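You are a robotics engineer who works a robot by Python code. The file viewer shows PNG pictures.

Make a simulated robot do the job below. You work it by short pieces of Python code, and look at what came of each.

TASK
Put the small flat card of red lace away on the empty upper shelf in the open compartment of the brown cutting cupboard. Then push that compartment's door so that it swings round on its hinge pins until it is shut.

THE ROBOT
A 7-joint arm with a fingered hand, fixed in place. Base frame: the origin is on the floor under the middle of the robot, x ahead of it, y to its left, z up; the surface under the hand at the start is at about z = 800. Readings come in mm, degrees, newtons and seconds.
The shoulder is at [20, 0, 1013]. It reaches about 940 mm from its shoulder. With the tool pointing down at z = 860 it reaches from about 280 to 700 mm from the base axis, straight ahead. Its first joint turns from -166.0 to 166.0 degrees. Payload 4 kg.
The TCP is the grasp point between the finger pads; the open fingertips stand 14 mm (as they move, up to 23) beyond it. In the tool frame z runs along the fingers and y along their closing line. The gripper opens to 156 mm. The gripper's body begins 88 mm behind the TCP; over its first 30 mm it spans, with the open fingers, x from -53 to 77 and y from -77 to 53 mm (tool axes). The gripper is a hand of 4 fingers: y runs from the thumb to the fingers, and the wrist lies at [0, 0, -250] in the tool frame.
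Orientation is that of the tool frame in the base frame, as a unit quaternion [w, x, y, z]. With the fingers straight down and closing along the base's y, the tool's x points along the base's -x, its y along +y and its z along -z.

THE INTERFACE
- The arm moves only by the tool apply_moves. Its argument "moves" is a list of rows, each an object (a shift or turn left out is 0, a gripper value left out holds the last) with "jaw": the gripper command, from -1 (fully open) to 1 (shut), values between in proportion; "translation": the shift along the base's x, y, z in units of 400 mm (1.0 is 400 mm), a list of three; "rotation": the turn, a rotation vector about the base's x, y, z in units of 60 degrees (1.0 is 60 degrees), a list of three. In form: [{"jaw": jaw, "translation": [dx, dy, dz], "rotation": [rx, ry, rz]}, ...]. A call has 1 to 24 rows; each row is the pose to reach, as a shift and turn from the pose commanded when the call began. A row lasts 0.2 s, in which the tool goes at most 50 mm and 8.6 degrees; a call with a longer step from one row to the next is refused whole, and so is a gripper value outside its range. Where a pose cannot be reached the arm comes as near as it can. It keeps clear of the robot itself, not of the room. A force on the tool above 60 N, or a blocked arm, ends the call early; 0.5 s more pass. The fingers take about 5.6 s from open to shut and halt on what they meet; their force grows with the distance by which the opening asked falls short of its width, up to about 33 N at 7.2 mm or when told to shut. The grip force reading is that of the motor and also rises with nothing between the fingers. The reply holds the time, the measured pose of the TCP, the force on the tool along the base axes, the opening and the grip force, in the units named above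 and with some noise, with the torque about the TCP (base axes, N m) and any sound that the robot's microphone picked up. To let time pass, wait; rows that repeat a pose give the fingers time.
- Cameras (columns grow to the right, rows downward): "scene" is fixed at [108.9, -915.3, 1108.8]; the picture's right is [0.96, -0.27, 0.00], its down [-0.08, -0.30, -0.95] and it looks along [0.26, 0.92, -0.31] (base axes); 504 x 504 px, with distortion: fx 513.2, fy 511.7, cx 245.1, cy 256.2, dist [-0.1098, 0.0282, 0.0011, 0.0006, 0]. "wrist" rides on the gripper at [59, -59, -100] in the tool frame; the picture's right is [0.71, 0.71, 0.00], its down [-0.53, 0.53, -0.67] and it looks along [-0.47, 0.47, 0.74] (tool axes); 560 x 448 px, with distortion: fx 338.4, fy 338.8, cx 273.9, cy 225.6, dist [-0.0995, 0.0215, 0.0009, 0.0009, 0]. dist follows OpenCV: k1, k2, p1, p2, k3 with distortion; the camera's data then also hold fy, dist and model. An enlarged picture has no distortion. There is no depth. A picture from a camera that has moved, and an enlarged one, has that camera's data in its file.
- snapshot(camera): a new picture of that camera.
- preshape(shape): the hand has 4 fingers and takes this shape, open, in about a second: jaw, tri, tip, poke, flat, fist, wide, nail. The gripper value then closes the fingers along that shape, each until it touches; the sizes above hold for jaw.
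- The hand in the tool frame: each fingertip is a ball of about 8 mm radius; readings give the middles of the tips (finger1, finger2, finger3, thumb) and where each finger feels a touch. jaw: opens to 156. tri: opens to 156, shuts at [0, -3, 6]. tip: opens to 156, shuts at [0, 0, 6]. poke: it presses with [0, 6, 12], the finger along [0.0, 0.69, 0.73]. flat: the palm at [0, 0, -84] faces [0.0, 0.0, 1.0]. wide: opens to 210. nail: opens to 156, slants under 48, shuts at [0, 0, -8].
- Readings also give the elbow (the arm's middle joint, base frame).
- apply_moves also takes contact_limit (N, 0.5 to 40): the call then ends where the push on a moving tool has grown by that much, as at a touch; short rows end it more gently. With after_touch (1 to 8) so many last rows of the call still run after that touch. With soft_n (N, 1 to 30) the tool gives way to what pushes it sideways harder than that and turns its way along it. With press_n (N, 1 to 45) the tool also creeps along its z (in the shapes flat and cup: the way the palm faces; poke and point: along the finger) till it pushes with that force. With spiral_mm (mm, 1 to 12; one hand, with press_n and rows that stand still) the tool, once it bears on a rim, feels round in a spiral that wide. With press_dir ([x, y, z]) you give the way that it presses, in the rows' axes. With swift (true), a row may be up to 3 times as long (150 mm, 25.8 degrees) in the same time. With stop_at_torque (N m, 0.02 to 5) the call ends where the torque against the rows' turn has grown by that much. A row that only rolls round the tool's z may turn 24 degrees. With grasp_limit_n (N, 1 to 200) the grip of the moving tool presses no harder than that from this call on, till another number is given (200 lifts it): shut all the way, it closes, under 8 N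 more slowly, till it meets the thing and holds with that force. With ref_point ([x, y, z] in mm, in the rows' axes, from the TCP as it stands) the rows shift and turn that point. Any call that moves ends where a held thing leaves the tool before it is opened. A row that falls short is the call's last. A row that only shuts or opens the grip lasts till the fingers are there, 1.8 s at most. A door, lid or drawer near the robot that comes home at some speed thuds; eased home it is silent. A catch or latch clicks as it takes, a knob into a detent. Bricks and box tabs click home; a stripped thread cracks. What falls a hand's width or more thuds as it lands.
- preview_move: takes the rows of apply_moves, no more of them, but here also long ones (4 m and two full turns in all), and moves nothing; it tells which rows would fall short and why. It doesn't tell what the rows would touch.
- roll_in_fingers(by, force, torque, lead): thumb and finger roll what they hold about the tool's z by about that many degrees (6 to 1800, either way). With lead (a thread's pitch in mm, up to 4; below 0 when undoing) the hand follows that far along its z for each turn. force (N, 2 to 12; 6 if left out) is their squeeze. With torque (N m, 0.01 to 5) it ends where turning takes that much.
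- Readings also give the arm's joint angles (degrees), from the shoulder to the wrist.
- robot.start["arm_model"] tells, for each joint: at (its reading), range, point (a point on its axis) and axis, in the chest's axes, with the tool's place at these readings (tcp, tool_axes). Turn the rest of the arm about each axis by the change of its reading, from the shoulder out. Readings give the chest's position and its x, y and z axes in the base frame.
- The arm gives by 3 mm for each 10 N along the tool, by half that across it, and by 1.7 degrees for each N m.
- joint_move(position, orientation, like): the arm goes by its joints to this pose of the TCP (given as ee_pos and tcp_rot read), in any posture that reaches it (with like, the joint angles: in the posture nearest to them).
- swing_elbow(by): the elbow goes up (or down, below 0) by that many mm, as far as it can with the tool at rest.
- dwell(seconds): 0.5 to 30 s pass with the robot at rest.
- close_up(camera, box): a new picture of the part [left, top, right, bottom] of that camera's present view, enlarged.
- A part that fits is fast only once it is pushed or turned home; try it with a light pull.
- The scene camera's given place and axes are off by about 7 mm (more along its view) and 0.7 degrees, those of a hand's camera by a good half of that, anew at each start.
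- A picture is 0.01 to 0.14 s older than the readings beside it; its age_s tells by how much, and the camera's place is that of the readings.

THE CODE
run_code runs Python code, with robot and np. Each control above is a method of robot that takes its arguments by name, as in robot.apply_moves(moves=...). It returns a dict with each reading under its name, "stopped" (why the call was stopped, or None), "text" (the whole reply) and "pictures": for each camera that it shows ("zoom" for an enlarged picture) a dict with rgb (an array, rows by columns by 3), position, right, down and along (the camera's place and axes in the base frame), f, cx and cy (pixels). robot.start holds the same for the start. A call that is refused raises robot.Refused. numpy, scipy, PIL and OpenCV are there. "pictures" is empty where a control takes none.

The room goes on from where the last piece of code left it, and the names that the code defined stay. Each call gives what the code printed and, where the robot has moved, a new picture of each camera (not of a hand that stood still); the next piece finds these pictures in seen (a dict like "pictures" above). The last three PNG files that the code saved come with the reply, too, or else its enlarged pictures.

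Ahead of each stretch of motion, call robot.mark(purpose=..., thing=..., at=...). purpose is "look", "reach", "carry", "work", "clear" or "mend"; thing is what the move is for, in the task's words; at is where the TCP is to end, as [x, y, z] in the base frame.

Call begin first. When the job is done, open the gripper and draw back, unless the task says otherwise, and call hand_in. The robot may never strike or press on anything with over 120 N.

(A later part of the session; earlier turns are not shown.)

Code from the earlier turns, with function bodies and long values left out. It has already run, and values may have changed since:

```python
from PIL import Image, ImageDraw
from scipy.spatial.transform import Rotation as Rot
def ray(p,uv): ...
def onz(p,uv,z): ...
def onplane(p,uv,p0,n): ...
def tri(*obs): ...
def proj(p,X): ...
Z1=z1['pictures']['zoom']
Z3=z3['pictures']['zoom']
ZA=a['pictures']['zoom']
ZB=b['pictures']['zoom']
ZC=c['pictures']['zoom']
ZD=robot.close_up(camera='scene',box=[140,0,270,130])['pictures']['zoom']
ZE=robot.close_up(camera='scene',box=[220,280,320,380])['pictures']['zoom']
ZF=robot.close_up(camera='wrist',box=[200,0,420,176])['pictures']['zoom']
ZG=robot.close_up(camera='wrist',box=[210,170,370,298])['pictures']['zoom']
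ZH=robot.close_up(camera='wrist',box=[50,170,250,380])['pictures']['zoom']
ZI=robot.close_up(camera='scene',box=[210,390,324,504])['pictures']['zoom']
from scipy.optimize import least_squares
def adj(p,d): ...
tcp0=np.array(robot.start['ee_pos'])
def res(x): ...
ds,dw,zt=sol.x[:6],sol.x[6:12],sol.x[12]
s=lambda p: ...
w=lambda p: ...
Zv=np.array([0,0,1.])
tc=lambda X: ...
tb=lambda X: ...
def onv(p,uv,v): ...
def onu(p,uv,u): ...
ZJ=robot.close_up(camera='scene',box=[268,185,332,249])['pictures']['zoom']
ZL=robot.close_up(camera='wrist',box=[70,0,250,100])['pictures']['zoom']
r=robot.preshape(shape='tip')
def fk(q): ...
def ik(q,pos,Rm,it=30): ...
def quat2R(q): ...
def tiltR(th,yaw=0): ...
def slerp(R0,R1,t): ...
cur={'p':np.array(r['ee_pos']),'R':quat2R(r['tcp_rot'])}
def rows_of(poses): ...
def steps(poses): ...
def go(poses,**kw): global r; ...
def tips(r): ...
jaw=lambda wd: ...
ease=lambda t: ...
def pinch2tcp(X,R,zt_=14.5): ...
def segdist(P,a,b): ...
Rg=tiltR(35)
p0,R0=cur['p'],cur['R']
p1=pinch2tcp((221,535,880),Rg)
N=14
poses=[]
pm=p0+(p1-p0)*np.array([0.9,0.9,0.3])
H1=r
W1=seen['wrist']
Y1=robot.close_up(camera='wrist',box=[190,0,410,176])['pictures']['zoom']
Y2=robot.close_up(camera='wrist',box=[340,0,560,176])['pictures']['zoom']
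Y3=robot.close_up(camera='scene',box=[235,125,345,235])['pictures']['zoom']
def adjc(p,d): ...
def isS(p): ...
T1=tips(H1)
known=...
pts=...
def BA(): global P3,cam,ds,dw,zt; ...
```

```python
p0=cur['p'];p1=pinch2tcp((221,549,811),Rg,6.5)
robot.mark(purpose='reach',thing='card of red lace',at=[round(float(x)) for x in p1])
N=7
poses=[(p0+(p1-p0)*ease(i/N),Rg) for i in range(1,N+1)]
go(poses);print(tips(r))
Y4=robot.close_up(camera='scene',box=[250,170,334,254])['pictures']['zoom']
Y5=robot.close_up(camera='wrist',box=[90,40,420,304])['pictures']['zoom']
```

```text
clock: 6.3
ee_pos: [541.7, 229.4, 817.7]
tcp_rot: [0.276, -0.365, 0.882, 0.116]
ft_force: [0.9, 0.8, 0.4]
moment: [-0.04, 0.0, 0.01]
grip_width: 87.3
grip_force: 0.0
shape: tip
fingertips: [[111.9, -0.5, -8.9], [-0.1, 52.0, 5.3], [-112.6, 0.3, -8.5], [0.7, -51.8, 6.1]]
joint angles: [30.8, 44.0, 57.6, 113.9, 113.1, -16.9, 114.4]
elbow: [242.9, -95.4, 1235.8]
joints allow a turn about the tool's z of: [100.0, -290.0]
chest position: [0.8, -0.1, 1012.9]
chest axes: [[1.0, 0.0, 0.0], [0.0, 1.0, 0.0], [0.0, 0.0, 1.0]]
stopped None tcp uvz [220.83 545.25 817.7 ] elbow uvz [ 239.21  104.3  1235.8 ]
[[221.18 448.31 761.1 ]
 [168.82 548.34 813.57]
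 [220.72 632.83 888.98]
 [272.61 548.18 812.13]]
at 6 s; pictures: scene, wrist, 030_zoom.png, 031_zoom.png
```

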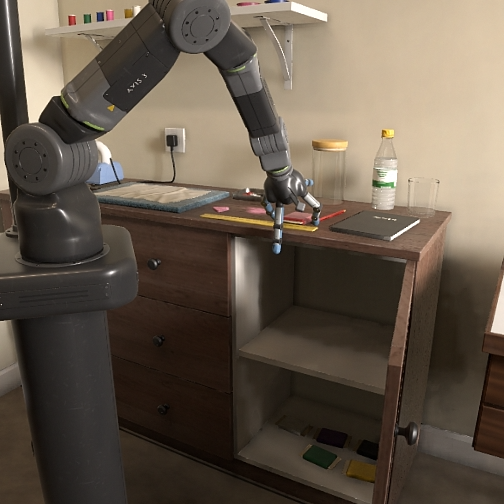

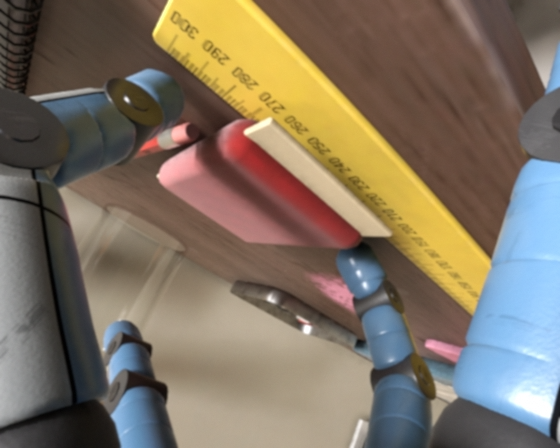

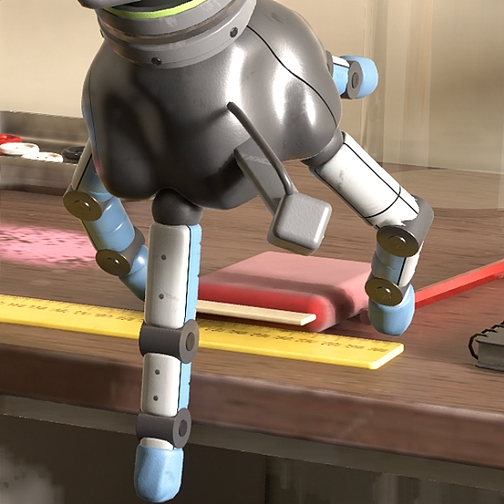

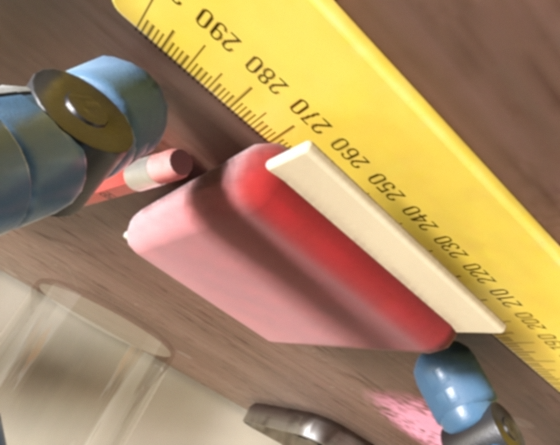

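```python
H2=r;W2=seen['wrist']
pts['cFL'][0].append((Y5,(505,331)))
pts['pencil end'][0].append((Y5,(181,162)))
pts['cBR'][0].append((Y5,(123,235)))
pts['cFR']=([(Y5,(308,148)),(ZJ,(259,299))],None)
pts['cFRin']=([(Y5,(266,164)),(Y1,(275,38))],None)
BA()
print(proj(cam(Y5),[tb(t) for t in tips(H2)]),proj(cam(Y4),[tb(t) for t in tips(H2)]))
```

```text
[ -0.88   1.89   4.54   0.08   0.12   0.4   -0.52   0.5    4.69  -0.36
  -0.29  -0.29 800.48] 15.056691185602041 1.5634737464229078
cFL [192.63 514.78 812.47]
cBL [192.18 623.57 808.47]
cBR [251.46 623.96 809.05]
pencil tip [286.91 737.1  804.1 ]
pencil end [258.22 564.33 804.45]
rulerFL [-23.03 490.61 803.43]
rulerBL [-24.48 524.63 803.04]
r200 [182.32 517.66 803.25]
r150 [131.95 516.63 803.39]
chalk [-43.45 586.14 805.71]
b1 [-53.12 811.08 807.05]
b2 [ -0.24 803.18 805.63]
b3 [-33.76 794.95 806.5 ]
b4 [ 26.96 810.39 806.62]
jar [201.25 818.59 803.69]
cFR [251.62 514.31 813.81]
cFRin [251.63 527.46 812.8 ]
[[ 985.17 -174.45]
 [ 448.2   378.5 ]
 [  69.5   497.5 ]
 [ 134.73  119.97]] [[157.85 476.87]
 [154.62 277.32]
 [355.41  78.15]
 [385.11 310.45]]
at 6 s; pictures: none, as the robot has not moved
```

```python
p1=cur['p']+tb([0.7,0,-2.3])
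go([(p1,Rg,1),(p1,Rg,1),(p1,Rg,1)],grasp_limit_n=12);print(tips(r))
Y6=robot.close_up(camera='scene',box=[250,170,334,254])['pictures']['zoom']
```

```text
clock: 7.5
ee_pos: [541.6, 229.1, 815.8]
tcp_rot: [0.277, -0.364, 0.882, 0.114]
ft_force: [0.1, 0.3, 3.8]
mean force: [-0.04, -0.33, 2.07]
moment: [0.01, -0.05, -0.01]
grip_width: 60.7
grip_force: 4.0
shape: tip
fingertips: [[111.4, 0.4, -8.6], [-0.9, 39.9, 6.9], [-110.8, 0.3, -8.2], [-0.2, -38.7, 7.6]]
touch: [-, [1.8, 37.1, 10.7], -, [2.8, -38.6, 12.5]]
joint angles: [30.4, 43.9, 57.0, 114.0, 112.7, -16.5, 114.9]
elbow: [240.9, -92.6, 1234.4]
joints allow a turn about the tool's z of: [100.0, -290.0]
chest position: [0.7, -0.1, 1012.9]
chest axes: [[1.0, 0.0, 0.0001], [0.0, 1.0, 0.0], [-0.0001, 0.0, 1.0]]
stopped None tcp uvz [220.97 544.97 815.8 ] elbow uvz [ 235.82  104.86 1234.4 ]
[[220.34 448.64 759.19]
 [181.09 549.76 810.63]
 [220.87 631.2  885.85]
 [259.69 549.37 809.7 ]]
at 7 s; pictures: scene, wrist, 034_zoom.png
```

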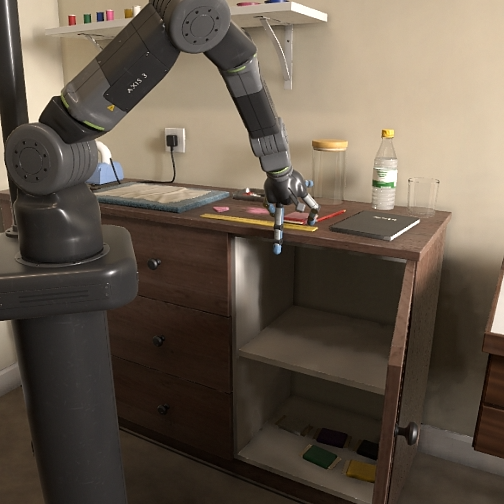

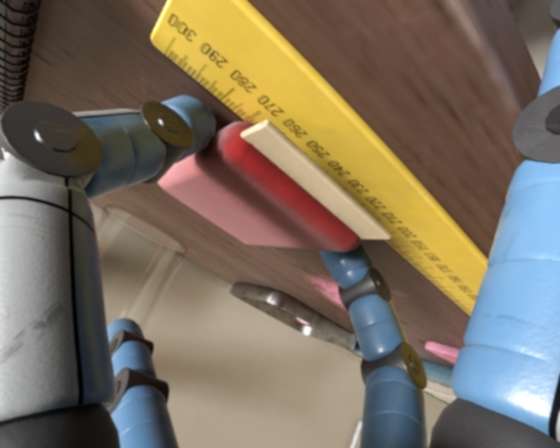

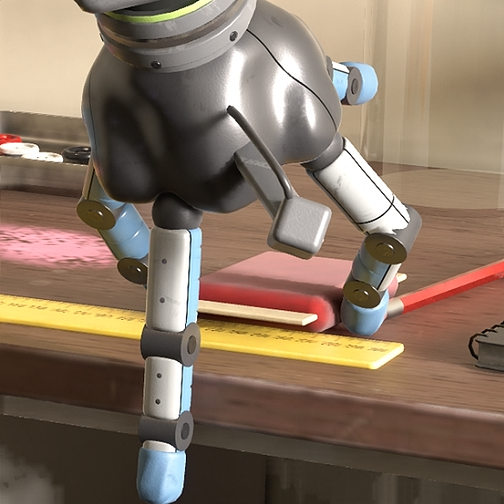

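```python
r=robot.dwell(seconds=0.5);print(r['text']);print(tips(r))
```

```text
clock: 8.0
ee_pos: [540.9, 229.4, 815.3]
tcp_rot: [0.277, -0.364, 0.882, 0.114]
ft_force: [0.8, 1.0, 1.8]
mean force: [0.33, 0.09, 2.41]
moment: [0.01, 0.0, 0.02]
grip_width: 61.8
grip_force: 12.1
shape: tip
fingertips: [[108.2, 0.1, -5.8], [0.4, 39.4, 5.9], [-107.7, 0.5, -5.1], [0.2, -38.0, 6.2]]
touch: [-, [-0.1, 34.6, 6.5], -, [0.6, -32.5, 5.7]]
joint angles: [30.2, 43.8, 56.8, 114.0, 112.6, -16.4, 115.1]
elbow: [241.4, -92.3, 1234.5]
chest position: [0.8, -0.1, 1012.9]
chest axes: [[1.0, 0.0, 0.0], [0.0, 1.0, 0.0], [0.0, 0.0, 1.0]]
[[219.94 452.58 758.22]
 [180.88 547.84 810.21]
 [219.96 630.15 881.04]
 [258.28 547.96 810.12]]
at 8 s; pictures: scene, wrist
```

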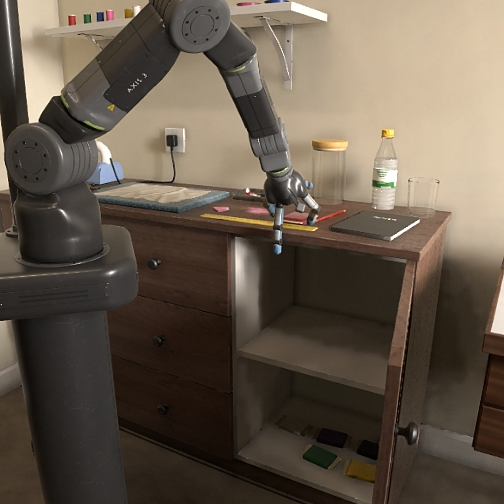

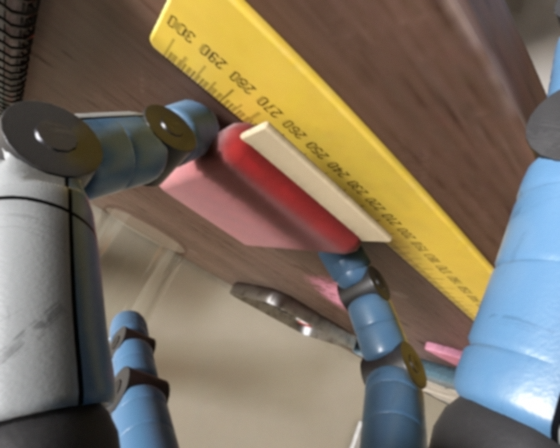

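```python
robot.mark(purpose='carry',thing='card of red lace',at=[round(float(x)) for x in pinch2tcp((280,565,450),Rg,6)])
p0=cur['p']
go([(p0+tb(d),Rg) for d in [(0,-0.5,5),(0,-2,14),(0,-6,25),(1,-14,33)]]);print(tips(r))
Y7=robot.close_up(camera='scene',box=[250,160,350,260])['pictures']['zoom']
```

```text
clock: 9.4
ee_pos: [532.1, 218.8, 848.1]
tcp_rot: [0.277, -0.364, 0.882, 0.114]
ft_force: [-0.7, -0.3, -0.7]
moment: [0.0, -0.04, -0.01]
grip_width: 61.4
grip_force: 11.7
shape: tip
fingertips: [[91.1, 0.2, 3.7], [-0.8, 38.9, 7.0], [-99.8, -0.1, 0.4], [0.2, -38.0, 6.2]]
touch: [-, [-1.2, 32.9, 5.5], -, [0.3, -33.7, 6.0]]
joint angles: [38.0, 42.0, 65.0, 116.4, 117.9, -20.2, 109.8]
elbow: [220.5, -114.6, 1244.4]
joints allow a turn about the tool's z of: [100.0, -290.0]
chest position: [0.8, -0.1, 1012.9]
chest axes: [[1.0, 0.0, 0.0], [0.0, 1.0, 0.0], [0.0, 0.0, 1.0]]
stopped None tcp uvz [221.54 530.97 848.1 ] elbow uvz [ 236.95   74.88 1244.4 ]
[[221.17 458.33 793.  ]
 [182.65 535.73 842.79]
 [221.83 613.09 904.81]
 [259.55 534.24 842.92]]
at 9 s; pictures: scene, wrist, 039_zoom.png
```

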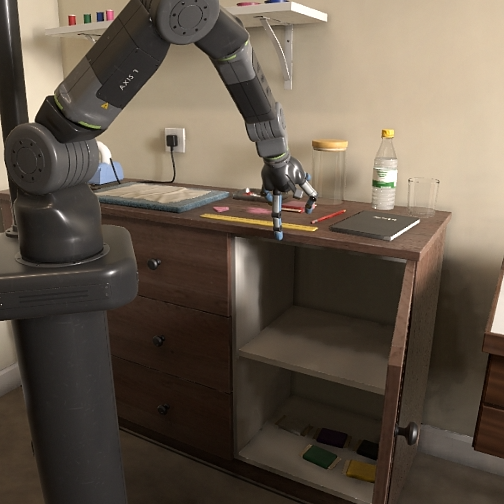

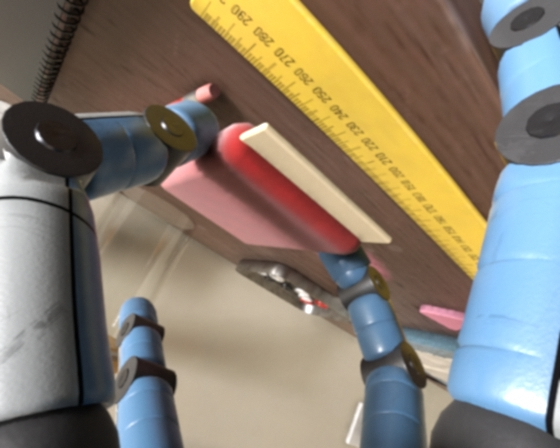

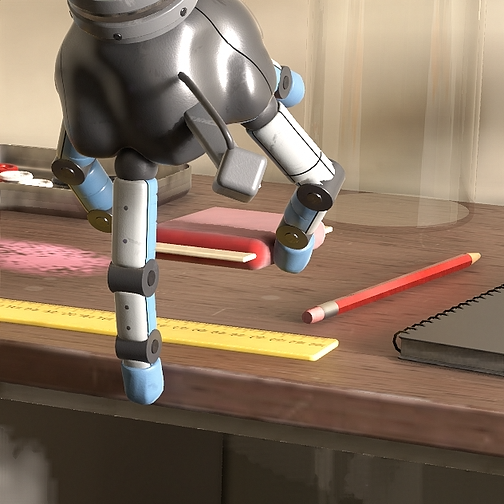

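```python
import time
a=robot.snapshot(camera='wrist');print(a['text'],[k for k in a])
time.sleep(2)
b=robot.snapshot(camera='wrist');print(b['text'])
Image.fromarray(np.hstack([a['pictures']['wrist']['rgb'],b['pictures']['wrist']['rgb']]).astype(np.uint8)).save('cmp.png')
pv=robot.preview_move(moves=[{'translation':[0,0,0]}]);print(pv['text']);print([tc(x) for x in pv['fingertips at the last pose, as now bent (base frame)']])
```

```text
taken ['stopped', 'text', 'taken', 'pictures']
taken
every row is in reach
fingertips at the last pose, as now bent (base frame): [[482.0, 168.0, 791.0], [509.0, 249.0, 842.0], [591.0, 277.0, 904.0], [563.0, 194.0, 842.0]]
[array([222.03, 459.62, 791.  ]), array([183.85, 535.99, 842.  ]), array([222.03, 613.77, 904.  ]), array([260.92, 535.28, 842.  ])]
at 9 s; pictures: scene, wrist, cmp.png
```

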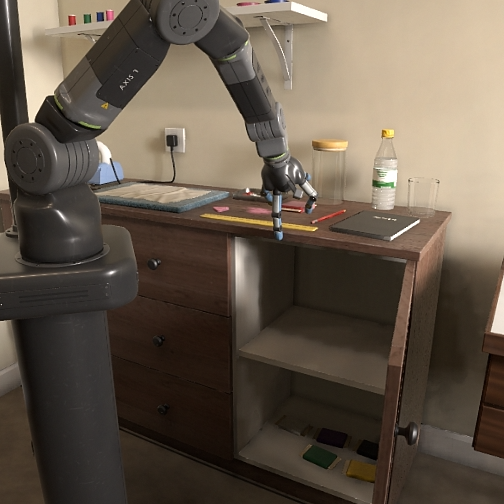

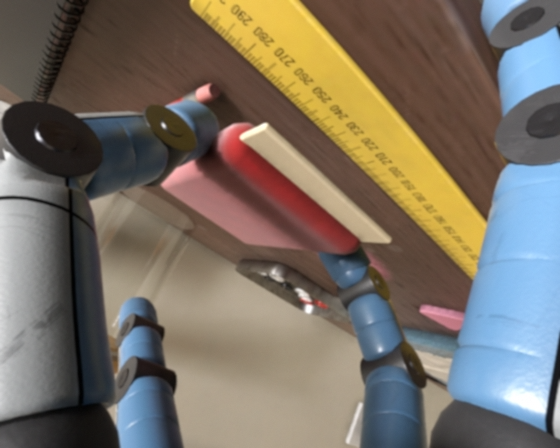

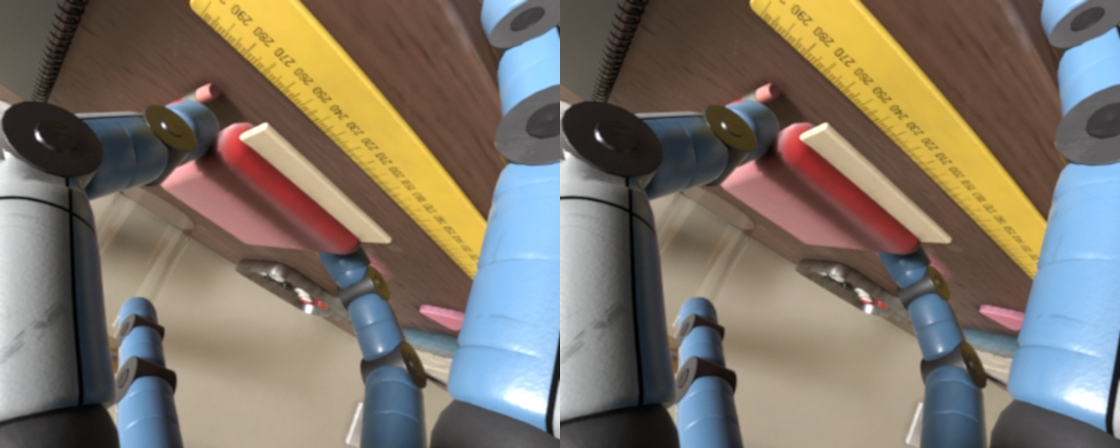

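```python
p0=cur['p']
go([(p0+tb(d),Rg) for d in [(2,-10,1),(7,-27,2),(13,-45,2),(17,-55,1)]]);print(tips(r))
```

```text
clock: 10.8
ee_pos: [504.3, 166.9, 847.2]
tcp_rot: [0.277, -0.364, 0.882, 0.114]
ft_force: [0.6, 0.7, -0.4]
moment: [-0.01, -0.01, 0.0]
grip_width: 61.4
grip_force: 11.3
shape: tip
fingertips: [[89.6, -0.4, 4.8], [-0.8, 38.9, 7.0], [-99.8, -0.1, 0.4], [0.2, -38.0, 6.2]]
touch: [-, [-1.9, 33.2, 6.0], -, [0.2, -33.3, 6.0]]
joint angles: [51.3, 40.8, 71.0, 124.0, 119.8, -18.5, 103.6]
elbow: [186.7, -150.5, 1250.7]
joints allow a turn about the tool's z of: [100.0, -280.0]
chest position: [0.8, -0.1, 1012.9]
chest axes: [[1.0, 0.0, 0.0], [0.0, 1.0, 0.0], [0.0, 0.0, 1.0]]
stopped None tcp uvz [238.58 474.61 847.2 ] elbow uvz [ 238.44   25.6  1250.7 ]
[[238.81 403.83 792.05]
 [199.69 479.37 841.89]
 [238.87 556.73 903.91]
 [276.59 477.88 842.02]]
at 11 s; pictures: scene, wrist
```

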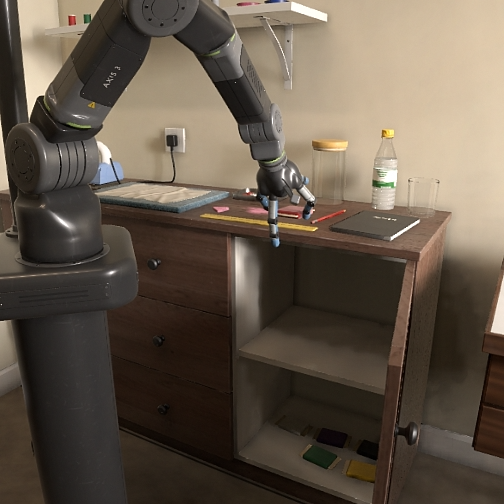

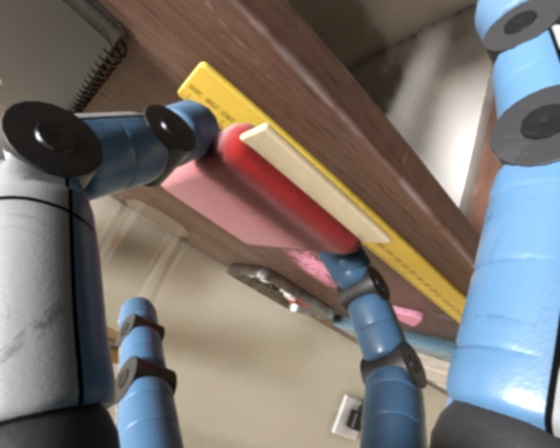

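```python
from scipy.interpolate import CubicSpline, PchipInterpolator
def spline(P,N,e=lambda t:0.5*ease(t)+0.5*t):
    P=np.array(P,float);d=np.r_[0,np.cumsum(np.linalg.norm(np.diff(P[:,:3],axis=0),axis=1))]
    cs=CubicSpline(d,P,bc_type='natural');return [cs(e(i/N)*d[-1]) for i in range(1,N+1)]
X0=tc(cur['p']+Rg[:,2]*6)
path=spline([X0,(282,392,836),(308,354,770),(310,362,670),(305,405,560),(300,450,505)],18,e=lambda t:0.75*ease(t)+0.25*t)
print(np.array(path).round())
poses=[(pinch2tcp(X,Rg,6),Rg) for X in path];print(steps(poses))
pv=robot.preview_move(moves=rows_of(poses));print(pv['text'])
if 'every row is in reach' in pv['text']:
    go(poses);print(tips(r));H3=r
```

```text
[[244. 470. 844.]
 [251. 455. 846.]
 [260. 436. 847.]
 [271. 414. 845.]
 [282. 391. 835.]
 [295. 372. 815.]
 [305. 358. 784.]
 [311. 352. 750.]
 [312. 353. 714.]
 [310. 360. 679.]
 [309. 369. 644.]
 [308. 379. 612.]
 [306. 392. 584.]
 [305. 406. 559.]
 [303. 420. 539.]
 [302. 433. 524.]
 [301. 443. 512.]
 [300. 450. 505.]]
[(10.5, 0.0), (16.6, 0.0), (21.5, 0.0), (24.7, 0.0), (27.0, 0.0), (31.0, 0.0), (34.9, 0.0), (35.6, 0.0), (35.6, 0.0), (36.1, 0.0), (35.6, 0.0), (33.8, 0.0), (31.2, 0.0), (28.1, 0.0), (24.6, 0.0), (20.5, 0.0), (15.5, 0.0), (9.7, 0.0)]
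every row is in reach
fingertips at the last pose, as now bent (base frame): [[478.0, 54.0, 454.0], [503.0, 135.0, 505.0], [586.0, 162.0, 567.0], [557.0, 80.0, 505.0]]
clock: 14.8
ee_pos: [528.7, 104.7, 510.4]
tcp_rot: [0.277, -0.364, 0.882, 0.115]
ft_force: [0.4, 0.1, 0.1]
moment: [0.01, 0.02, 0.0]
grip_width: 61.4
grip_force: 12.5
shape: tip
fingertips: [[89.6, -0.4, 4.8], [-0.8, 38.9, 7.0], [-99.8, -0.1, 0.4], [0.2, -38.0, 6.2]]
touch: [-, [-0.4, 33.5, 6.4], -, [-0.2, -33.0, 6.0]]
joint angles: [15.0, 75.2, 15.7, 99.4, 132.5, 19.4, 79.8]
elbow: [335.1, -75.7, 1061.2]
joints allow a turn about the tool's z of: [140.0, -300.0]
chest position: [0.8, -0.1, 1012.9]
chest axes: [[1.0, 0.0, 0.0], [0.0, 1.0, 0.0], [0.0, 0.0, 1.0]]
stopped None tcp uvz [299.81 447.88 510.4 ] elbow uvz [ 290.48  183.42 1061.2 ]
[[299.99 377.14 455.2 ]
 [260.92 452.63 505.16]
 [300.16 529.96 567.17]
 [337.81 451.18 505.15]]
at 15 s; pictures: scene, wrist
```

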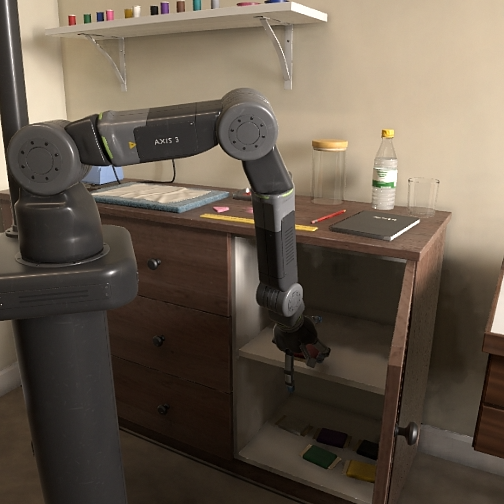

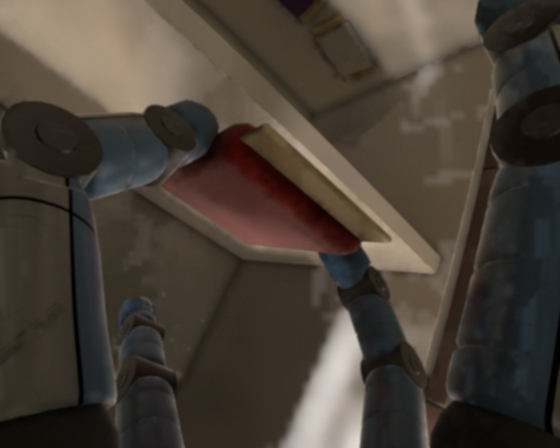

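```python
W3=seen['wrist'];S3=seen['scene']
X1=robot.close_up(camera='wrist',box=[330,180,480,300])['pictures']['zoom']
X2=robot.close_up(camera='wrist',box=[130,0,330,160])['pictures']['zoom']
X3=robot.close_up(camera='scene',box=[230,290,350,410])['pictures']['zoom']
```

```text
at 15 s; pictures: 050_zoom.png, 051_zoom.png, 052_zoom.png
```

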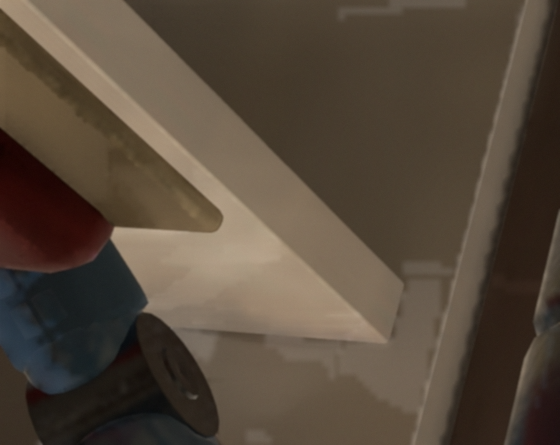

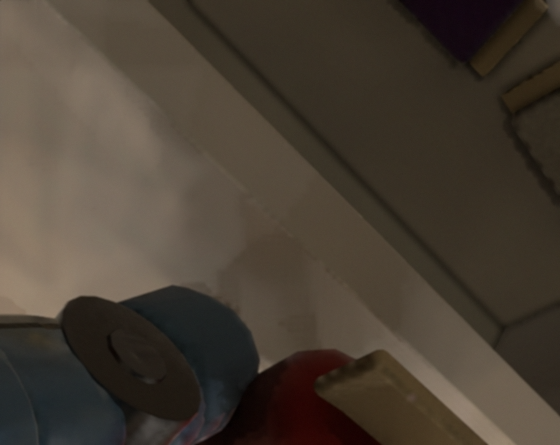

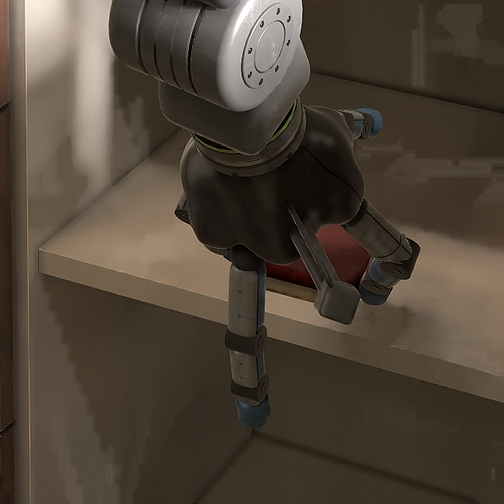

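```python
T3=tips(H3)
print(proj(cam(X3),[tb(t) for t in T3]))
known+=[(X3,(254,413),tb(T3[0])),(X3,(369,121),tb(T3[2]))]
pts['shelfFL']=([(ZE,(97,351)),(X1,(388,342))],None)
pts['shelfFLlow']=([(ZE,(97,379)),(X1,(404,286))],None)
pts['shelfBL']=([(ZE,(367,125)),(W3,(244,260))],None)
BA()
zs=P3['shelfFL'][2]
print([tc(onz(cam(p),uv,zs)) for p,uv in [(X2,(48,0)),(X2,(270,217)),(X1,(140,120)),(ZE,(500,458)),(ZC,(162,146))]])
print([tc(onz(cam(p),uv,P3['shelfFLlow'][2])) for p,uv in [(X2,(148,0)),(X1,(124,0))]])
q=ik(r['joint angles'],pinch2tcp((300,565,440),Rg,6),Rg);p,R,P,A=fk(q);print(q,[tc(x) for x in P[3:6]],segdist(np.array([465,780.]),tc(P[4])[1:],tc(P[5])[1:]))
```

```text
[[253.74 407.27]
 [249.83 253.86]
 [365.97 123.48]
 [370.67 287.15]]
[  0.73   4.01   3.18   0.14   0.16   0.44  -0.31   1.01   5.24  -0.31
  -0.28  -0.27 800.71] 19.5581256928188 1.9148167052342444
cFL [192.08 515.01 812.62]
cBL [191.66 623.7  808.54]
cBR [250.88 624.04 809.14]
pencil tip [286.11 736.82 804.31]
pencil end [257.63 564.39 804.63]
rulerFL [-23.32 490.95 803.73]
rulerBL [-24.78 524.92 803.34]
r200 [181.78 517.86 803.44]
r150 [131.46 516.84 803.58]
chalk [-43.68 586.28 806.09]
b1 [-53.24 810.37 807.67]
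b2 [ -0.51 802.57 806.17]
b3 [-33.94 794.34 807.08]
b4 [ 26.63 809.78 807.12]
jar [200.56 818.11 803.95]
cFR [250.97 514.67 813.88]
cFRin [251.04 527.62 812.98]
shelfFL [ 79.21 514.61 431.71]
shelfFLlow [ 79.27 514.4  415.2 ]
shelfBL [ 79.8  866.91 434.15]
[array([387.55, 516.27, 431.71]), array([332.17, 517.53, 431.71]), array([184.88, 518.6 , 431.71]), array([314.36, 519.14, 431.71]), array([485.21, 514.09, 431.71])]
[array([375.14, 515.38, 415.2 ]), array([205.83, 514.38, 415.2 ])]
[ 10.65  95.34  28.4   68.2  124.71   3.    82.65] [array([269.31, 210.03, 949.96]), array([301.64, 286.53, 860.03]), array([300.01, 417.89, 650.  ])] 108.8772417686911
at 15 s; pictures: none, as the robot has not moved
```

```python
Rp=tiltR(37)
robot.mark(purpose='carry',thing='card of red lace',at=[round(float(x)) for x in pinch2tcp((300,571,441),Rp,6)])
X0=tc(cur['p']+Rg[:,2]*6);N=9
path=spline([X0,(300,520,480),(300,562,461),(300,571,450)],N,e=lambda t:0.75*ease(t)+0.25*t)
poses=[]
for i,X in enumerate(path):
    R=slerp(Rg,Rp,(i+1)/N);poses.append((pinch2tcp(X,R,6),R))
print(np.array(path).round());go(poses)
if not r['stopped'] and np.linalg.norm(r['ft_force'])<3:
    p0=cur['p']
    go([(p0-Zv*d,Rp) for d in (3,5,7,8.5,10,11.5,13,14.5)],contact_limit=2.5)
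print(tips(r))
X4=robot.close_up(camera='scene',box=[270,290,380,400])['pictures']['zoom']
```

```text
[[300. 457. 502.]
 [300. 469. 498.]
 [300. 485. 492.]
 [300. 503. 485.]
 [300. 523. 479.]
 [300. 543. 473.]
 [300. 558. 465.]
 [300. 567. 456.]
 [300. 571. 450.]]
clock: 17.0
ee_pos: [613.9, 189.9, 454.9]
tcp_rot: [0.293, -0.365, 0.876, 0.12]
ft_force: [0.1, -0.9, -0.5]
moment: [0.0, 0.0, 0.01]
grip_width: 61.4
grip_force: 11.9
shape: tip
fingertips: [[89.6, -0.4, 4.8], [-0.8, 38.9, 7.0], [-99.8, -0.1, 0.4], [0.2, -38.0, 6.2]]
touch: [-, [-0.9, 33.1, 5.9], -, [0.1, -32.4, 6.3]]
joint angles: [10.1, 94.0, 27.4, 69.6, 125.1, 5.6, 83.5]
elbow: [342.5, -41.9, 956.0]
joints allow a turn about the tool's z of: [130.0, -340.0]
chest position: [0.8, -0.1, 1012.9]
chest axes: [[1.0, 0.0, 0.0], [0.0, 1.0, 0.0], [0.0, 0.0, 1.0]]
stopped None tcp uvz [299.81 568.37 454.9 ] elbow uvz [271.81 212.56 956.  ]
clock: 18.5
ee_pos: [613.0, 190.8, 448.1]
tcp_rot: [0.295, -0.364, 0.876, 0.119]
ft_force: [-1.2, 0.4, 0.7]
moment: [-0.01, 0.0, -0.07]
grip_width: 61.4
grip_force: 11.7
shape: tip
fingertips: [[89.6, -0.4, 4.8], [-0.8, 38.9, 7.0], [-99.8, -0.1, 0.4], [0.2, -38.0, 6.2]]
touch: [-, [-0.6, 34.2, 5.4], -, [0.3, -32.9, 6.3]]
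joint angles: [10.2, 95.4, 27.9, 68.2, 124.3, 5.4, 83.3]
elbow: [335.6, -39.2, 948.5]
joints allow a turn about the tool's z of: [130.0, -340.0]
chest position: [0.8, -0.1, 1012.9]
chest axes: [[1.0, 0.0, 0.0], [0.0, 1.0, 0.0], [0.0, 0.0, 1.0]]
stopped in row 5: the force on the tool changed by as much as was asked; the commanded pose now lies on the row's line, as far along as the tool got
stopped stopped in row 5: the force on the tool changed by as much as was asked; the commanded pose now lies on the row's line, as far along as the tool got tcp uvz [298.54 568.37 448.1 ] elbow uvz [265.02 209.59 948.5 ]
[[299.31 499.78 390.26]
 [259.67 573.23 442.75]
 [298.25 648.24 507.94]
 [336.57 571.96 443.27]]
at 18 s; pictures: scene, wrist, 055_zoom.png
```

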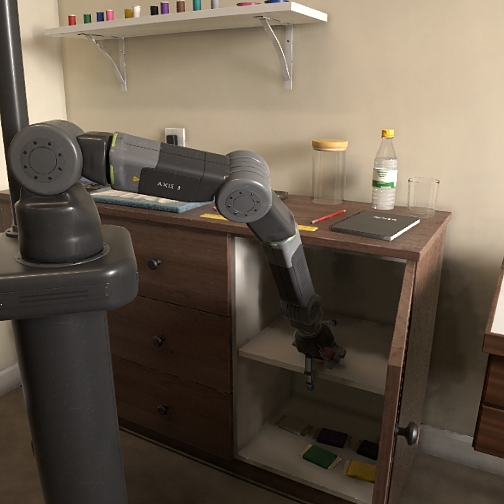

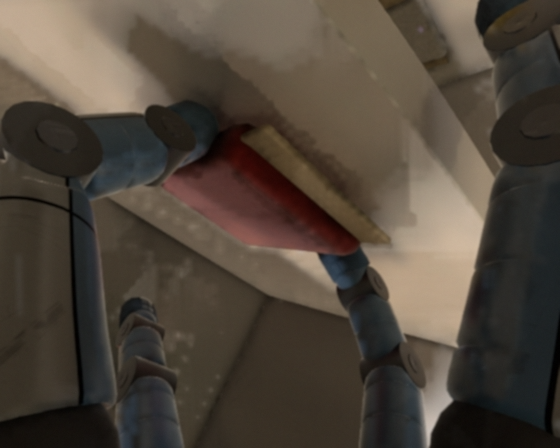

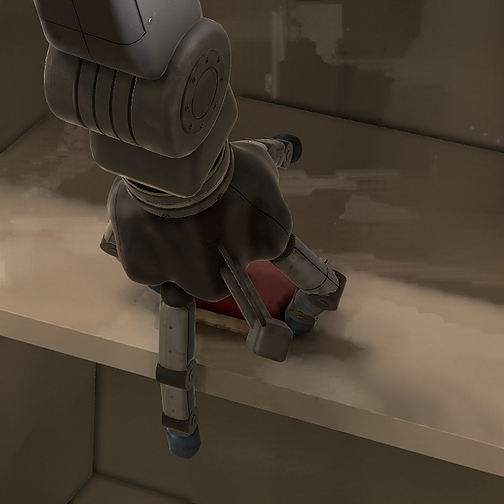

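```python
W4=seen['wrist'];H4=r
X5=robot.close_up(camera='wrist',box=[240,0,540,240])['pictures']['zoom']
def line2(obsA,obsB):
    A=[];b=[]
    for p,uv in obsA+obsB:
        o,d=ray(cam(p),uv);o=tc(o)[1:];d=tc(d)[1:];n=np.array([-d[1],d[0]]);n/=np.linalg.norm(n);A.append(n);b.append(n@o)
    return np.linalg.lstsq(np.array(A),np.array(b),rcond=None)[0]
print('upper edge',line2([(X2,(48,0)),(X2,(270,217)),(X1,(140,120))],[(W4,(316,0)),(W4,(380,85)),(W4,(484,218))]))
print('lower edge',line2([(X2,(148,0)),(X1,(124,0))],[(W4,(378,0)),(W4,(440,88)),(W4,(496,177))]))
```

```text
upper edge [508.5  438.41]
lower edge [510.9 418.6]
at 18 s; pictures: 057_zoom.png
```

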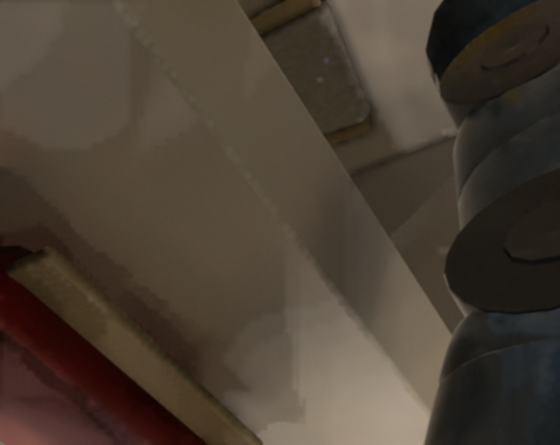

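```python
uL=P3['shelfFL'][0]+1.5
print('partition front',onu(cam(ZA),(278,337),uL),onu(cam(ZE),(81,350),uL),onu(cam(ZI),(125,277),uL),onu(cam(X1),(455,265),uL))
print('top corner',tc(onz(cam(ZB),(248,312),zt)),onv(cam(ZB),(248,312),466),onv(cam(ZB),(245,357),466))
for v in (472,476,480):
    print('drawer front corner',v,onv(cam(ZA),(239,318),v),onv(cam(ZE),(43,190),v),onv(cam(ZI),(97,308),v))
print('drawer back corner',onv(cam(ZA),(257,320),494),onv(cam(ZE),(60,178),494))
for z in (762,766,770,775,778):
  print(z,[tc(onz(cam(p),uv,z)).round() for p,uv in [(ZB,(181,354)),(ZB,(224,358)),(ZB,(176,389)),(ZB,(220,393)),(ZC,(171,74)),(ZC,(209,80))]])
X6=robot.close_up(camera='scene',box=[368,240,452,324])['pictures']['zoom']
X7=robot.close_up(camera='scene',box=[350,330,434,414])['pictures']['zoom']
X8=robot.close_up(camera='scene',box=[264,240,504,480])['pictures']['zoom']
```

```text
partition front [ 80.71 497.01 760.55] [ 80.71 495.27 442.1 ] [ 80.71 497.55  92.42] [ 80.71 501.95 409.42]
top corner [539.63 463.02 800.71] [539.1  466.   799.81] [539.85 466.   780.14]
drawer front corner 472 [ 73.39 472.   775.47] [ 72.45 472.   544.62] [ 73.39 472.    82.  ]
drawer front corner 476 [ 70.89 476.   774.18] [ 69.95 476.   542.44] [ 70.89 476.    78.03]
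drawer front corner 480 [ 68.4  480.   772.88] [ 67.45 480.   540.25] [ 68.4  480.    74.07]
drawer back corner [ 70.3  494.   768.73] [ 69.47 494.   542.05]
762 [array([504., 513., 762.]), array([522., 517., 762.]), array([514., 464., 762.]), array([531., 468., 762.]), array([588.,  51., 762.]), array([604.,  54., 762.])]
766 [array([507., 501., 766.]), array([524., 504., 766.]), array([516., 452., 766.]), array([533., 456., 766.]), array([589.,  44., 766.]), array([606.,  47., 766.])]
770 [array([509., 488., 770.]), array([527., 492., 770.]), array([518., 441., 770.]), array([535., 444., 770.]), array([591.,  37., 770.]), array([607.,  40., 770.])]
775 [array([512., 473., 775.]), array([530., 476., 775.]), array([521., 426., 775.]), array([538., 430., 775.]), array([593.,  28., 775.]), array([609.,  31., 775.])]
778 [array([514., 464., 778.]), array([531., 467., 778.]), array([523., 417., 778.]), array([540., 421., 778.]), array([594.,  23., 778.]), array([610.,  26., 778.])]
at 18 s; pictures: 058_zoom.png, 059_zoom.png, 060_zoom.png
```

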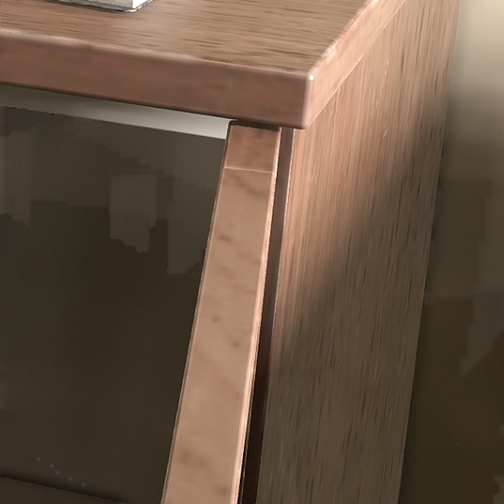

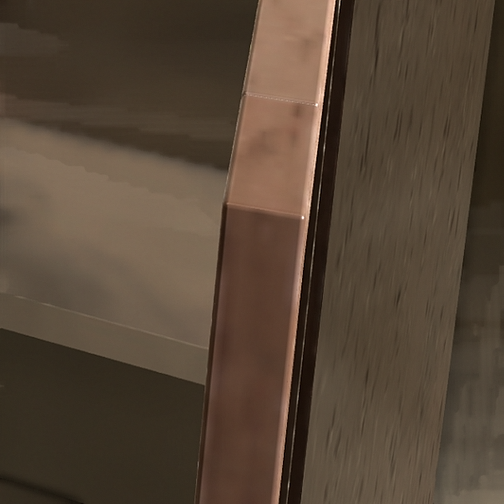

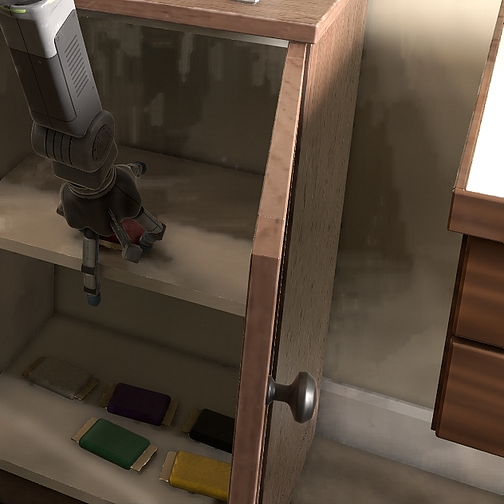

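```python
HG=np.array([529.,476.5]);RD=quat2R([0,0,1,0])
def dn(phi):
    a=np.radians(phi);return np.array([-np.cos(a),-np.sin(a),0]),np.array([np.sin(a),-np.cos(a),0])
FT=np.array([[44,0,15],[0,44,15],[-44,0,15],[0,-44,15.]])
def doorpose(phi,gap=0,rho=345,z=745):
    d,n=dn(phi);k=min(max(1-phi/100,0),1)
    al=8+32*k**1.7;yaw=22*(1-k)-3*k
    ax=tb(np.cross([0,0,-1],-n))
    R=Rot.from_rotvec(ax*np.radians(al)).as_matrix()@Rot.from_euler('z',yaw,degrees=True).as_matrix()@RD
    X=np.r_[HG,z]+d*rho+n*(8.5+gap)
    return tb(X)-R@FT[1],R
for phi in (100,75,50,25,10,0):
    p,R=doorpose(phi);d,n=dn(phi)
    print(phi,tc(p).round(),[(round(float((tc(p+R@f)-np.r_[HG,0])@n)),round(float(tc(p+R@f)[2]))) for f in FT],'wrist',tc(p-250*R[:,2]).round(),round(np.linalg.norm(p-250*R[:,2]-[20,0,1013])))
print('knob',tc(onplane(cam(ZC),(245,277),tb(np.r_[HG,0]+dn(100)[0]*428),tb(dn(100)[0]))))
pA,RA=doorpose(100,gap=5,z=835)
X0=tc(cur['p'])
way=[np.r_[X0,0],(299,545,476,0),(303,440,525,0.02),(335,335,650,0.15),(410,235,810,0.45),(520,165,872,0.8),np.r_[tc(pA),1]]
path=spline(way,24,e=lambda t:0.6*ease(t)+0.4*t)
poses=[(tb(X[:3]),slerp(cur['R'],RA,float(np.clip(X[3],0,1)))) for X in path]
print(steps(poses))
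hp=np.array([[112,0,-10],[90,0,5],[-112,0,-10],[0,55,6],[0,-55,6],[59,-59,-100]])
for p,R in poses: print(tc(p).round(),[tc(p+R@h).round().tolist() for h in hp[[0,2,4,5]]])
print(robot.preview_move(moves=rows_of(poses[1::2]+[doorpose(100,gap=18)]+[doorpose(f) for f in range(100,-1,-10)]))['text'])
```

```text
100 [639. 121. 755.] [(21, 743), (8, 745), (69, 737), (82, 735)] wrist [ 674.  127. 1002.] 669
75 [488. 119. 752.] [(40, 739), (8, 745), (61, 735), (92, 729)] wrist [535. 107. 997.] 529
50 [351. 180. 746.] [(54, 730), (8, 745), (47, 733), (92, 718)] wrist [410. 130. 984.] 414
25 [254. 292. 740.] [(60, 718), (9, 745), (29, 734), (80, 708)] wrist [303. 187. 961.] 340
10 [222. 375. 737.] [(59, 710), (9, 745), (18, 739), (68, 704)] wrist [247. 234. 942.] 328
0 [213. 433. 735.] [(56, 705), (9, 745), (11, 743), (59, 703)] wrist [213. 273. 927.] 338
knob [629.09  59.55 660.09]
[(16.0, 0.0), (20.2, 0.0), (24.0, 0.0), (28.3, 0.1), (32.4, 0.3), (34.8, 0.5), (36.4, 0.9), (39.0, 1.3), (41.9, 1.6), (43.8, 1.9), (44.1, 2.1), (43.7, 2.4), (43.1, 2.9), (42.6, 3.4), (42.5, 4.1), (42.2, 4.6), (40.3, 4.7), (37.1, 4.2), (33.7, 3.4), (30.9, 2.5), (28.3, 1.9), (25.1, 1.5), (21.2, 1.2), (16.5, 0.9)]
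[299. 559. 461.] [[299.0, 463.0, 401.0], [298.0, 642.0, 536.0], [354.0, 562.0, 456.0], [357.0, 451.0, 505.0]]
[299. 545. 476.] [[299.0, 450.0, 416.0], [299.0, 629.0, 551.0], [354.0, 549.0, 471.0], [358.0, 438.0, 520.0]]
[299. 526. 490.] [[300.0, 430.0, 430.0], [299.0, 609.0, 565.0], [354.0, 529.0, 485.0], [358.0, 418.0, 534.0]]
[300. 500. 501.] [[300.0, 404.0, 442.0], [299.0, 583.0, 577.0], [355.0, 503.0, 497.0], [358.0, 393.0, 546.0]]
[301. 469. 512.] [[301.0, 374.0, 453.0], [301.0, 553.0, 587.0], [356.0, 473.0, 508.0], [359.0, 362.0, 558.0]]
[303. 438. 526.] [[303.0, 341.0, 468.0], [304.0, 522.0, 601.0], [358.0, 441.0, 521.0], [361.0, 330.0, 572.0]]
[308. 408. 547.] [[306.0, 311.0, 491.0], [310.0, 494.0, 620.0], [363.0, 411.0, 542.0], [366.0, 301.0, 594.0]]
[315. 382. 576.] [[312.0, 284.0, 521.0], [318.0, 469.0, 647.0], [370.0, 384.0, 570.0], [372.0, 276.0, 624.0]]
[324. 359. 609.] [[319.0, 260.0, 557.0], [328.0, 447.0, 678.0], [379.0, 360.0, 603.0], [380.0, 253.0, 660.0]]
[334. 337. 646.] [[327.0, 237.0, 596.0], [340.0, 428.0, 713.0], [389.0, 338.0, 639.0], [389.0, 232.0, 699.0]]
[345. 316. 683.] [[336.0, 214.0, 637.0], [354.0, 408.0, 747.0], [400.0, 315.0, 676.0], [399.0, 212.0, 739.0]]
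[357. 295. 719.] [[346.0, 192.0, 677.0], [369.0, 389.0, 780.0], [412.0, 293.0, 711.0], [410.0, 192.0, 778.0]]
[372. 274. 754.] [[358.0, 169.0, 716.0], [387.0, 370.0, 810.0], [427.0, 270.0, 745.0], [424.0, 172.0, 816.0]]
[391. 253. 786.] [[374.0, 147.0, 753.0], [409.0, 352.0, 836.0], [445.0, 247.0, 776.0], [442.0, 153.0, 852.0]]
[414. 232. 814.] [[393.0, 124.0, 789.0], [436.0, 333.0, 859.0], [468.0, 224.0, 804.0], [463.0, 134.0, 885.0]]
[441. 211. 839.] [[415.0, 103.0, 822.0], [468.0, 313.0, 876.0], [494.0, 200.0, 828.0], [489.0, 117.0, 915.0]]
[471. 191. 858.] [[441.0, 83.0, 848.0], [502.0, 295.0, 886.0], [524.0, 178.0, 846.0], [518.0, 101.0, 939.0]]
[502. 174. 869.] [[469.0, 66.0, 867.0], [537.0, 278.0, 891.0], [554.0, 158.0, 857.0], [548.0, 87.0, 955.0]]
[532. 160. 873.] [[496.0, 53.0, 877.0], [570.0, 264.0, 888.0], [583.0, 142.0, 860.0], [578.0, 76.0, 962.0]]
[561. 148. 870.] [[523.0, 43.0, 879.0], [601.0, 253.0, 881.0], [612.0, 130.0, 857.0], [606.0, 68.0, 962.0]]
[587. 139. 864.] [[548.0, 35.0, 876.0], [629.0, 244.0, 872.0], [637.0, 120.0, 851.0], [632.0, 61.0, 957.0]]
[610. 132. 857.] [[570.0, 28.0, 872.0], [653.0, 236.0, 862.0], [660.0, 112.0, 844.0], [655.0, 55.0, 952.0]]
[629. 127. 850.] [[588.0, 23.0, 867.0], [673.0, 230.0, 853.0], [679.0, 105.0, 838.0], [674.0, 51.0, 946.0]]
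[644. 122. 845.] [[603.0, 19.0, 863.0], [689.0, 225.0, 846.0], [694.0, 100.0, 832.0], [689.0, 47.0, 941.0]]
every row is in reach
fingertips at the last pose, as now bent (base frame): [[380.0, 172.0, 694.0], [459.0, 191.0, 751.0], [547.0, 138.0, 779.0], [463.0, 124.0, 714.0]]
at 18 s; pictures: scene, wrist
```

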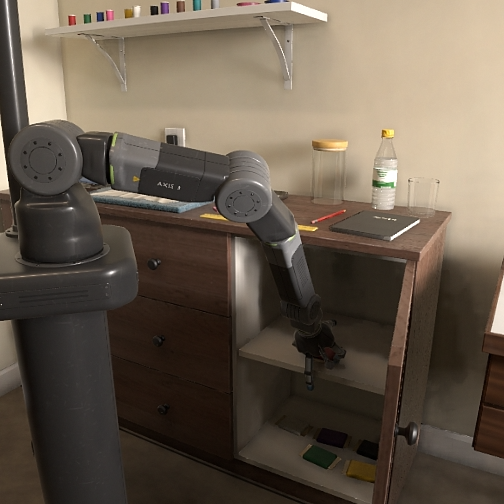

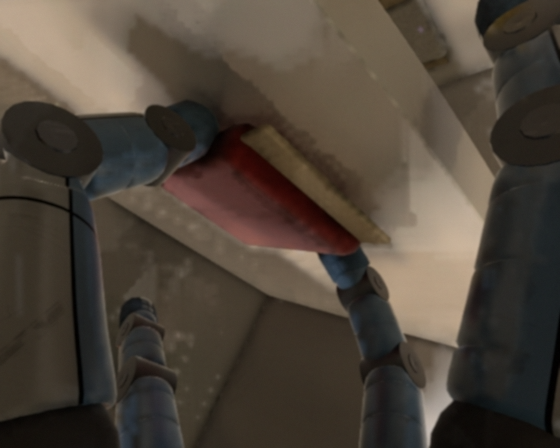

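```python
pE=np.array([565,150,850.])
robot.mark(purpose='clear',thing='card of red lace',at=[round(float(x)) for x in tb(pE)])
go([(cur['p'],cur['R'],jaw(88))]);print(tips(r))
if r['grip_width']>78 and 'touch' not in r:
    X0=tc(cur['p'])
    way=[np.r_[X0,0],(299,545,476,0),(303,440,525,0.02),(335,335,650,0.2),(415,238,800,0.6),np.r_[pE,1]]
    path=spline(way,22,e=lambda t:0.75*ease(t)+0.25*t)
    poses=[(tb(X[:3]),slerp(cur['R'],RA,float(np.clip(X[3],0,1)))) for X in path]
    print(steps(poses));print(np.array(path)[-9:].round(2))
    go(poses);print(tips(r));H5=r
X9=robot.close_up(camera='scene',box=[270,300,380,410])['pictures']['zoom']
```

```text
clock: 20.3
ee_pos: [613.0, 190.8, 448.5]
tcp_rot: [0.293, -0.364, 0.876, 0.121]
ft_force: [-0.3, -0.4, 1.8]
mean force: [0.24, -0.1, 0.67]
moment: [0.03, 0.03, -0.03]
grip_width: 89.2
grip_force: 0.0
shape: tip
fingertips: [[111.6, 0.8, -7.4], [-0.6, 52.2, 5.4], [-110.1, 0.0, -7.9], [-0.1, -51.6, 5.9]]
touch: [-, [3.7, 53.9, 14.6], -, -]
joint angles: [10.4, 95.4, 28.1, 68.2, 124.2, 5.3, 83.3]
elbow: [338.9, -42.7, 950.0]
joints allow a turn about the tool's z of: [130.0, -340.0]
chest position: [0.8, -0.1, 1012.9]
chest axes: [[1.0, 0.0, 0.0], [0.0, 1.0, 0.0], [0.0, 0.0, 1.0]]
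stopped None tcp uvz [298.54 568.37 448.5 ] elbow uvz [269.83 209.45 950.  ]
[[297.99 474.74 387.32]
 [246.34 572.   444.48]
 [298.3  651.6  521.01]
 [350.14 572.09 443.91]]
at 20 s; pictures: scene, wrist, 064_zoom.png
```

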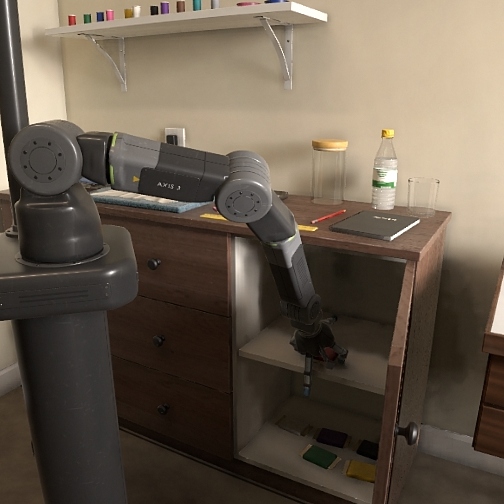

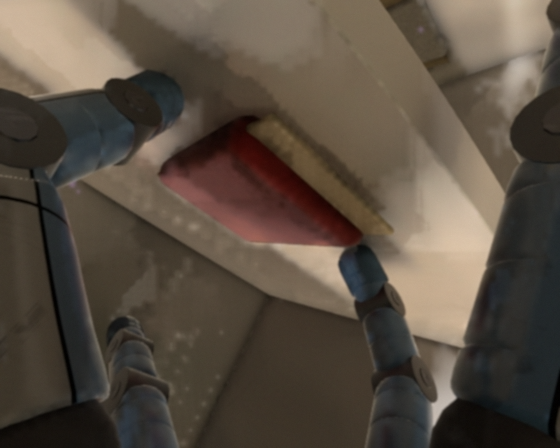

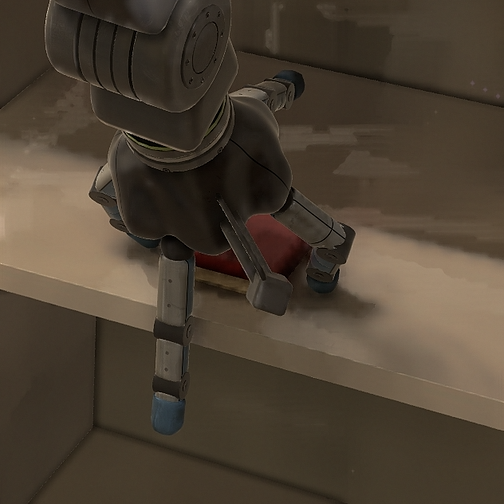

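```python
X0=tc(cur['p'])
way=[np.r_[X0,0],(299,545,476,0),(303,440,525,0.02),(335,335,650,0.2),(415,238,800,0.6),np.r_[pE,1]]
path=spline(way,22,e=lambda t:0.75*ease(t)+0.25*t)
poses=[(tb(X[:3]),slerp(cur['R'],RA,float(np.clip(X[3],0,1)))) for X in path]
print(steps(poses))
d,n=dn(100);mind=1e9
for p,R in poses:
    for h in hp:
        X=tc(p+R@h);off=abs((X-np.r_[HG,0])@n+9)-9
        mind=min(mind,np.hypot(max(off,0),max(X[2]-775,0)))
print('least gap to door',mind)
if mind>40:
    go(poses);print(tips(r));H5=r
X9=robot.close_up(camera='scene',box=[270,300,380,410])['pictures']['zoom']
```

```text
[(11.2, 0.0), (16.9, 0.0), (21.7, 0.0), (26.6, 0.1), (31.6, 0.2), (35.1, 0.5), (36.8, 1.0), (39.1, 1.6), (42.3, 2.2), (44.9, 2.8), (46.0, 3.4), (45.5, 3.9), (43.6, 4.2), (40.8, 4.2), (38.0, 4.1), (35.8, 3.9), (33.9, 3.6), (31.3, 3.2), (27.8, 2.8), (23.3, 2.3), (17.8, 1.7), (11.7, 1.1)]
least gap to door 52.053838672539065
clock: 25.5
ee_pos: [507.6, -296.1, 849.7]
tcp_rot: [-0.049, -0.188, 0.979, 0.053]
ft_force: [0.2, 0.5, 0.7]
moment: [-0.03, -0.02, 0.01]
grip_width: 87.9
grip_force: 0.1
shape: tip
fingertips: [[112.1, 0.1, -10.5], [0.4, 52.0, 5.1], [-115.5, -0.2, -11.5], [-0.1, -51.6, 5.9]]
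joint angles: [62.2, 59.3, 58.0, 69.0, 135.2, -83.3, 60.0]
elbow: [183.5, -241.4, 1163.8]
joints allow a turn about the tool's z of: [120.0, -240.0]
chest position: [0.8, -0.1, 1012.9]
chest axes: [[1.0, 0.0, 0.0], [0.0, 1.0, 0.0], [0.0, 0.0, 1.0]]
stopped None tcp uvz [568.3  149.55 849.7 ] elbow uvz [ 300.45  -40.94 1163.8 ]
[[526.05  46.92 868.63]
 [520.1  169.68 851.04]
 [615.1  255.74 852.27]
 [614.45 129.07 837.54]]
at 26 s; pictures: scene, wrist, 067_zoom.png
```

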